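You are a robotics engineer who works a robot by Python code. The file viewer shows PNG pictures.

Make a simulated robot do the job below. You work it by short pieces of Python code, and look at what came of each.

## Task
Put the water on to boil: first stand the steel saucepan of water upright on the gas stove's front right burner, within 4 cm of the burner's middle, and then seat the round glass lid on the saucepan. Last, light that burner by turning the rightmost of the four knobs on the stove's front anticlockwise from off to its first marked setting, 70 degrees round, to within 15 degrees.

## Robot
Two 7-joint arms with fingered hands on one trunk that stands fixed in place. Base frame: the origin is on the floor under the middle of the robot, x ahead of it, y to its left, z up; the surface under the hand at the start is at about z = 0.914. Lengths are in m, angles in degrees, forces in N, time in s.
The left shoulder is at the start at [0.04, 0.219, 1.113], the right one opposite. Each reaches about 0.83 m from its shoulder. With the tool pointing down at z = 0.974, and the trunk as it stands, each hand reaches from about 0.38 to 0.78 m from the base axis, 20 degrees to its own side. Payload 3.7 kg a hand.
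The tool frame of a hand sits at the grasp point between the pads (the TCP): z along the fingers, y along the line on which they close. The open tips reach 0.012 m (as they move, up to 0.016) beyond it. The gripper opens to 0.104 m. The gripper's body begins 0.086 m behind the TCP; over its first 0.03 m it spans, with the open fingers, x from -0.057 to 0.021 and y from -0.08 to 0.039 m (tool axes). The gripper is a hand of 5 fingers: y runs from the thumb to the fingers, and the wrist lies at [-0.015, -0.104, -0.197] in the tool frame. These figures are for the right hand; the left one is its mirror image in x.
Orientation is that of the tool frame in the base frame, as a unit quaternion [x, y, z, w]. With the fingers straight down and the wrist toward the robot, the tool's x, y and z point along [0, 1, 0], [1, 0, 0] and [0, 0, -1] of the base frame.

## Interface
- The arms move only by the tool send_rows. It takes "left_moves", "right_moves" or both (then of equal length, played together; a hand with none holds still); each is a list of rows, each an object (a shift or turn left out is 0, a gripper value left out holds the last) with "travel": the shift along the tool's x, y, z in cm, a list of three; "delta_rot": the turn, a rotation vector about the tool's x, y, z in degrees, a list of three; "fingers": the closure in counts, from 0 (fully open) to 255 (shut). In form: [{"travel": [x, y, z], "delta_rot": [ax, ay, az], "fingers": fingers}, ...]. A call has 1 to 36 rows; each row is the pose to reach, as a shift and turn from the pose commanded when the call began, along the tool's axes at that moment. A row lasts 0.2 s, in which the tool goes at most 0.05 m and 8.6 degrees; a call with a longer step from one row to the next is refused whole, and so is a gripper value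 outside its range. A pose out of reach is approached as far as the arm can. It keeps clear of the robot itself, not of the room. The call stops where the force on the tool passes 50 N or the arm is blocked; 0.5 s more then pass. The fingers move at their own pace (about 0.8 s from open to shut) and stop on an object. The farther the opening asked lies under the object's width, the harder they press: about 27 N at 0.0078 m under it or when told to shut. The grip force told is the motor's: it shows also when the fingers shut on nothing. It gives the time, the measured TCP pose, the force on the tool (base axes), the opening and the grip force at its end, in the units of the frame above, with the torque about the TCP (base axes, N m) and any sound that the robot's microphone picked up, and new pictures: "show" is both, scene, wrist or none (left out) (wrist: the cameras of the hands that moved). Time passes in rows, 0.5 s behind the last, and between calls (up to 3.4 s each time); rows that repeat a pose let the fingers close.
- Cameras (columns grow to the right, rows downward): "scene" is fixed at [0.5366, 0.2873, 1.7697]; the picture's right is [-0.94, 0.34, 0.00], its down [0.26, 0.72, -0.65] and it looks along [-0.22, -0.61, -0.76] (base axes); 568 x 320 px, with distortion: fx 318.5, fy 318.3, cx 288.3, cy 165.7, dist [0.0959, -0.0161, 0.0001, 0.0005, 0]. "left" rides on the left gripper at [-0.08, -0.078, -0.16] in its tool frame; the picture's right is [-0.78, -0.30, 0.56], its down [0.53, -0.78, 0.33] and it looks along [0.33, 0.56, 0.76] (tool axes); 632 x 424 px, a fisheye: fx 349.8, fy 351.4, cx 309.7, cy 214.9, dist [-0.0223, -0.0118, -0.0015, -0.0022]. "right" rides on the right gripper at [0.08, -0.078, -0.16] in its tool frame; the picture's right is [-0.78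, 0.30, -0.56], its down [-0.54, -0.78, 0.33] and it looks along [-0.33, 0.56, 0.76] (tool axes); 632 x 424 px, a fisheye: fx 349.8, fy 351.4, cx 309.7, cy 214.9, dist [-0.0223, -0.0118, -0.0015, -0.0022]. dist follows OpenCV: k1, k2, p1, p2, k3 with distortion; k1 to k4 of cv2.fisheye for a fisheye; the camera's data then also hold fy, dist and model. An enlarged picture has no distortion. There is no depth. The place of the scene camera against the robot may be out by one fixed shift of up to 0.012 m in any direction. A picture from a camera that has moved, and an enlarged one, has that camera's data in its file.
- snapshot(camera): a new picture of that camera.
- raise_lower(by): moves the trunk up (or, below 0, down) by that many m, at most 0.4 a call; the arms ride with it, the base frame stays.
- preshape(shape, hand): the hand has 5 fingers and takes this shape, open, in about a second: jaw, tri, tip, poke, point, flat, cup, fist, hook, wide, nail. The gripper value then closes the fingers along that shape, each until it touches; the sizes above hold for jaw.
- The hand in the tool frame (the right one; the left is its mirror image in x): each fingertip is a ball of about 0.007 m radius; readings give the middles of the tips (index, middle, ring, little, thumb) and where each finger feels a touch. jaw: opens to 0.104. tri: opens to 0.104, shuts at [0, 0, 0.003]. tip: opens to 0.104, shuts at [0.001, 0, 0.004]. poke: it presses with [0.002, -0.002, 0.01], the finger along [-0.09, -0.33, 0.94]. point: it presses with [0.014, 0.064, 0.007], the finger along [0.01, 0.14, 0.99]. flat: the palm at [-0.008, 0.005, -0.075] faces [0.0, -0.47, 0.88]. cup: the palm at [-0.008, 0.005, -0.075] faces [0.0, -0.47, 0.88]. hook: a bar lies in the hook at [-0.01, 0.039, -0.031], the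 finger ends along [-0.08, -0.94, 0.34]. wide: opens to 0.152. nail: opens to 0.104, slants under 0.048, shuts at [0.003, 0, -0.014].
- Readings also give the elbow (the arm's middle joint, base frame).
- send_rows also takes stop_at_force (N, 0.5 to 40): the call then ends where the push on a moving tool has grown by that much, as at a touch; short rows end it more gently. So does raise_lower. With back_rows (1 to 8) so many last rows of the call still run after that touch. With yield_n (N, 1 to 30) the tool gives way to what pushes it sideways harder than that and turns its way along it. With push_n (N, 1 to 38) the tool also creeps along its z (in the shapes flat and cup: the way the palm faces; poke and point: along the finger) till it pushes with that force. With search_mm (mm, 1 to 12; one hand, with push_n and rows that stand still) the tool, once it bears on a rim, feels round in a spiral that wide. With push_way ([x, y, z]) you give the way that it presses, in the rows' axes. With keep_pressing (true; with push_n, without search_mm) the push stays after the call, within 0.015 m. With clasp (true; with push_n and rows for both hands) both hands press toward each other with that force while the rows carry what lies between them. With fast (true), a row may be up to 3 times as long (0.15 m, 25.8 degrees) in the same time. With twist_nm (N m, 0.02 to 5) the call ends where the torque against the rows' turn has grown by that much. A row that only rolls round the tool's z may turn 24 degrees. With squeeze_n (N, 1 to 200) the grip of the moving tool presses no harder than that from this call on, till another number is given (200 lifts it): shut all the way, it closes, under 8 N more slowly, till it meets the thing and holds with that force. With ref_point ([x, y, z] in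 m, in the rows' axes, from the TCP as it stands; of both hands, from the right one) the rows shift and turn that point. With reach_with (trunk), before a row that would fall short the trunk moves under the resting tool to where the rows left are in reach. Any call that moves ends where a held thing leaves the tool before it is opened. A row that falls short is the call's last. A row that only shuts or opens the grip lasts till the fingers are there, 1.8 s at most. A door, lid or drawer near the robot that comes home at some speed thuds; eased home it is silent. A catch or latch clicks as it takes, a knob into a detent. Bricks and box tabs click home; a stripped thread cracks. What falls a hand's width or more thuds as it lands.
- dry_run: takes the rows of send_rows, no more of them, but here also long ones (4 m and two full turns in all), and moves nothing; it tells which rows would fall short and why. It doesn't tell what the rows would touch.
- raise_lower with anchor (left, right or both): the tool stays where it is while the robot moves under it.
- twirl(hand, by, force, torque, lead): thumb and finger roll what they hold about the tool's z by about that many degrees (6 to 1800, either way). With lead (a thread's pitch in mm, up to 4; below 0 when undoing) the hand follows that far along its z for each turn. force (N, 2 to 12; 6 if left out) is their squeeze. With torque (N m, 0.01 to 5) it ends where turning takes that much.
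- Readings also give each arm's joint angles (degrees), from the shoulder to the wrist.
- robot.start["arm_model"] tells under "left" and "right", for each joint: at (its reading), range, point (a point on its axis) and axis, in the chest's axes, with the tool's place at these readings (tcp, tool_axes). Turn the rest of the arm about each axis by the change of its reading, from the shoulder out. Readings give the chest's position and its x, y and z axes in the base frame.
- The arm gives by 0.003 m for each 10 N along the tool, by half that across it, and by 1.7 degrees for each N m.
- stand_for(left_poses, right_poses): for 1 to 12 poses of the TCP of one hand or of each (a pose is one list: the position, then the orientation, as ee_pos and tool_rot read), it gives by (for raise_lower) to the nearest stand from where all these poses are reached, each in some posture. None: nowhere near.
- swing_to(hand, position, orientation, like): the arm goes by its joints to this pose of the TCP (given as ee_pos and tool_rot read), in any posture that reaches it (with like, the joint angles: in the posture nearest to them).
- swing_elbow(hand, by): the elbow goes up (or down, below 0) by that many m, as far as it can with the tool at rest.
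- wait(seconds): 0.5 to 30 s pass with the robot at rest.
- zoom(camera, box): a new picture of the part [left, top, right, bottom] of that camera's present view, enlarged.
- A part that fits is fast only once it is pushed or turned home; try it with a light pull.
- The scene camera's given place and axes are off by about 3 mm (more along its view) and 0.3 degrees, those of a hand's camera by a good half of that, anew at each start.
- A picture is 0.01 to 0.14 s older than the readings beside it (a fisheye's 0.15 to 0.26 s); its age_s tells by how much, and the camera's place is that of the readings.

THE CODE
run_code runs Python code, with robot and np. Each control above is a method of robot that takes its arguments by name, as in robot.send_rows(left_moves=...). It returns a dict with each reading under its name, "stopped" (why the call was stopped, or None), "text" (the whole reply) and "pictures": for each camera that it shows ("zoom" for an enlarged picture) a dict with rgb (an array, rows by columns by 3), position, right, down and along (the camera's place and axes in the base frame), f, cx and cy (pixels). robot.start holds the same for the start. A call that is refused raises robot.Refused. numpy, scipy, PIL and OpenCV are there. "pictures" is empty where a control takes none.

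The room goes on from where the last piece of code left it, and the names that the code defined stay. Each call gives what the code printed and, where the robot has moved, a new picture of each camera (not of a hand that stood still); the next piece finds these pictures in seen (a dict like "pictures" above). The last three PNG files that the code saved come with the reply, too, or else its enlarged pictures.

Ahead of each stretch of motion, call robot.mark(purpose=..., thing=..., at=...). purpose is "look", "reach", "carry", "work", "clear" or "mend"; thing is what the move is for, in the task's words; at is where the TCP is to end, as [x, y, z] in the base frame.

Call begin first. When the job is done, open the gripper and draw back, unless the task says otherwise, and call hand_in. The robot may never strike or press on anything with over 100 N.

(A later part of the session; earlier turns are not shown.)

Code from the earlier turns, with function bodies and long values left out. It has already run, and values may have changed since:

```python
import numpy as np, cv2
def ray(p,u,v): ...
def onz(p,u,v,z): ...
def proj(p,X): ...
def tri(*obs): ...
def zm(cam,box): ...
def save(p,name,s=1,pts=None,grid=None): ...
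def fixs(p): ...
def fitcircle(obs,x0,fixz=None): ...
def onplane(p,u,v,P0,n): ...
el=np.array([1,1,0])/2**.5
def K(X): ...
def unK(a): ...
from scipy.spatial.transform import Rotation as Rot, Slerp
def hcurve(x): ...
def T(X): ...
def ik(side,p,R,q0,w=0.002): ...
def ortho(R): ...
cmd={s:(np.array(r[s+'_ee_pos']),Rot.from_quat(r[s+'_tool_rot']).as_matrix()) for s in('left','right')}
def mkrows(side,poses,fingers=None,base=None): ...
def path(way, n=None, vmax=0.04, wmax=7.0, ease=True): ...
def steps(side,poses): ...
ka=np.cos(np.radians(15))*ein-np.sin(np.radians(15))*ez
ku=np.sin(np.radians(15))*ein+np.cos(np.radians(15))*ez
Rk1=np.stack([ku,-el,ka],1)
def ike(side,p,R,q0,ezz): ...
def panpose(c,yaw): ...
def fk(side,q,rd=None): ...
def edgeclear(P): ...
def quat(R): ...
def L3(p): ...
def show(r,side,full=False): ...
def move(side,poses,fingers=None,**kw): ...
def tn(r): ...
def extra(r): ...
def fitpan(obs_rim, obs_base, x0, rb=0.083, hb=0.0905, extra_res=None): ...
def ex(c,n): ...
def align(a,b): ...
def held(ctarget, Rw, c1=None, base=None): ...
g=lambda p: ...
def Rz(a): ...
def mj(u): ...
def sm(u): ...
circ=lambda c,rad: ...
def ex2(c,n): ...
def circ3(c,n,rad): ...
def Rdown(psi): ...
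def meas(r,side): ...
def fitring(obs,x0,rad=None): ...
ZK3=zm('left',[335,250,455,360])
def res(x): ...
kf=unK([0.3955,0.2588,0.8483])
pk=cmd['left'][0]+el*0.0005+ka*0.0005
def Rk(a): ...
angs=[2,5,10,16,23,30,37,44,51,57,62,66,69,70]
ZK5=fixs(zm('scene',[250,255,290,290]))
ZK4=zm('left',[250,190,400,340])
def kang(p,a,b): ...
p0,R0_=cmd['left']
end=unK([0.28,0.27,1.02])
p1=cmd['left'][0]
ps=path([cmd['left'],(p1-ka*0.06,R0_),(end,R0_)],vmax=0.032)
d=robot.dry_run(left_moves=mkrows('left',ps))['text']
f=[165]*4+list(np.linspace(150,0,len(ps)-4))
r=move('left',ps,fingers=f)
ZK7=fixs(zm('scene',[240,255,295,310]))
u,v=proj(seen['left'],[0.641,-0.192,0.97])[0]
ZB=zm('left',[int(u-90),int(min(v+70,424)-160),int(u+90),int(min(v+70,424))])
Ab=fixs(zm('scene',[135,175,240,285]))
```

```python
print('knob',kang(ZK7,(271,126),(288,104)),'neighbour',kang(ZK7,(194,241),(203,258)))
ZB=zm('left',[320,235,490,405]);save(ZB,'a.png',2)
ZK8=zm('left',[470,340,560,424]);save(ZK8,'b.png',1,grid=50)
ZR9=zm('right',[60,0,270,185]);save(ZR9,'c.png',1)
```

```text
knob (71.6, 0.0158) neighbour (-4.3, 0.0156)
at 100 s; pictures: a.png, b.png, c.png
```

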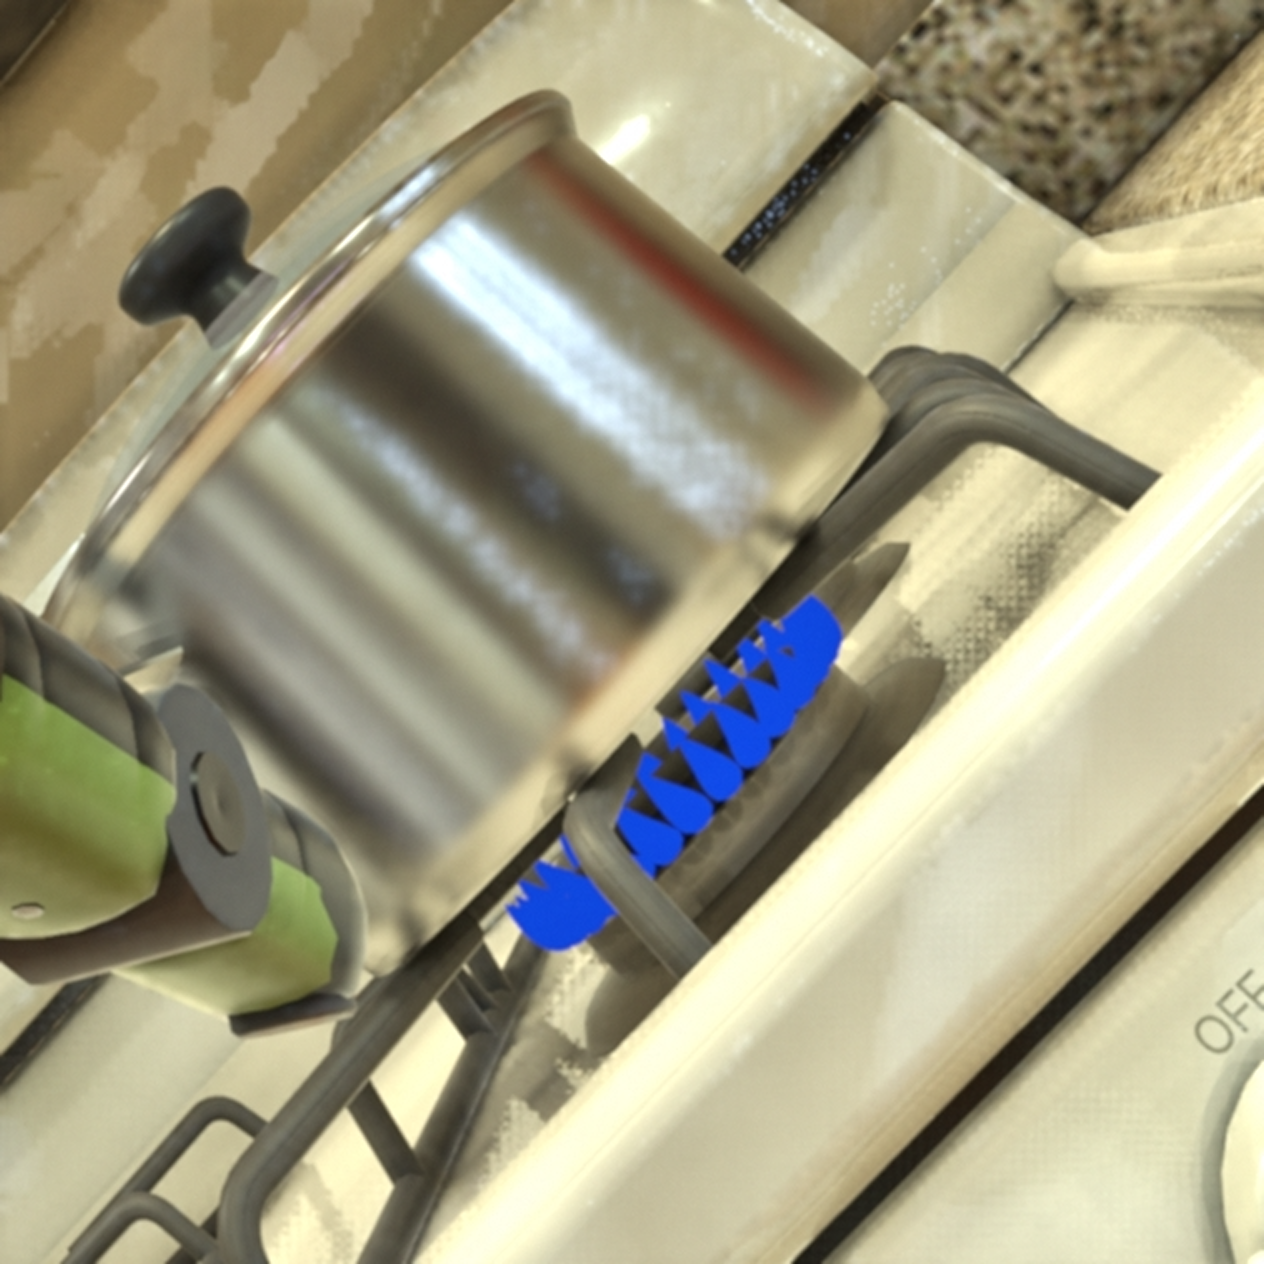

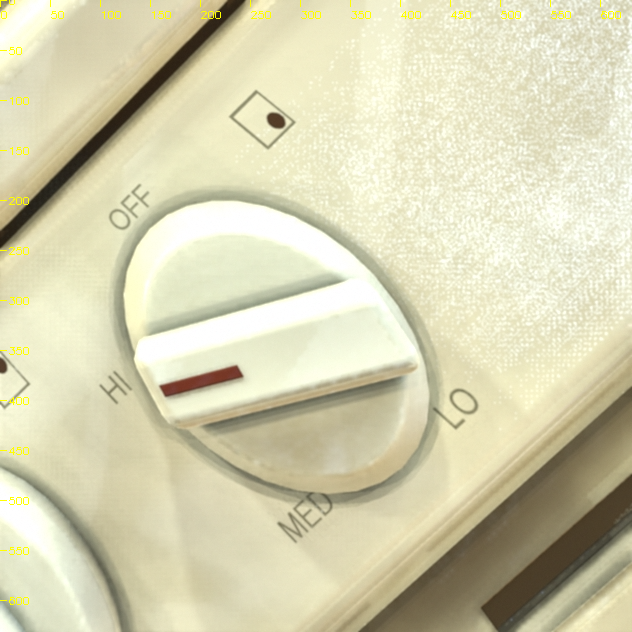

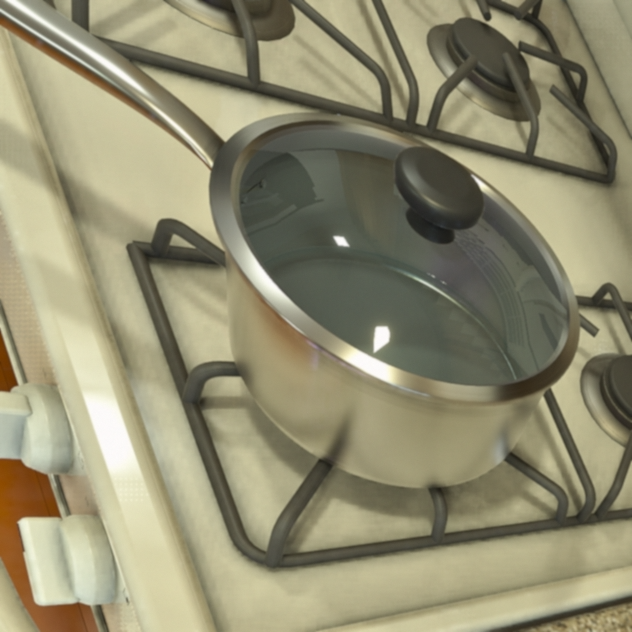

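Request:
hand_in()

```text
Handed in.
```

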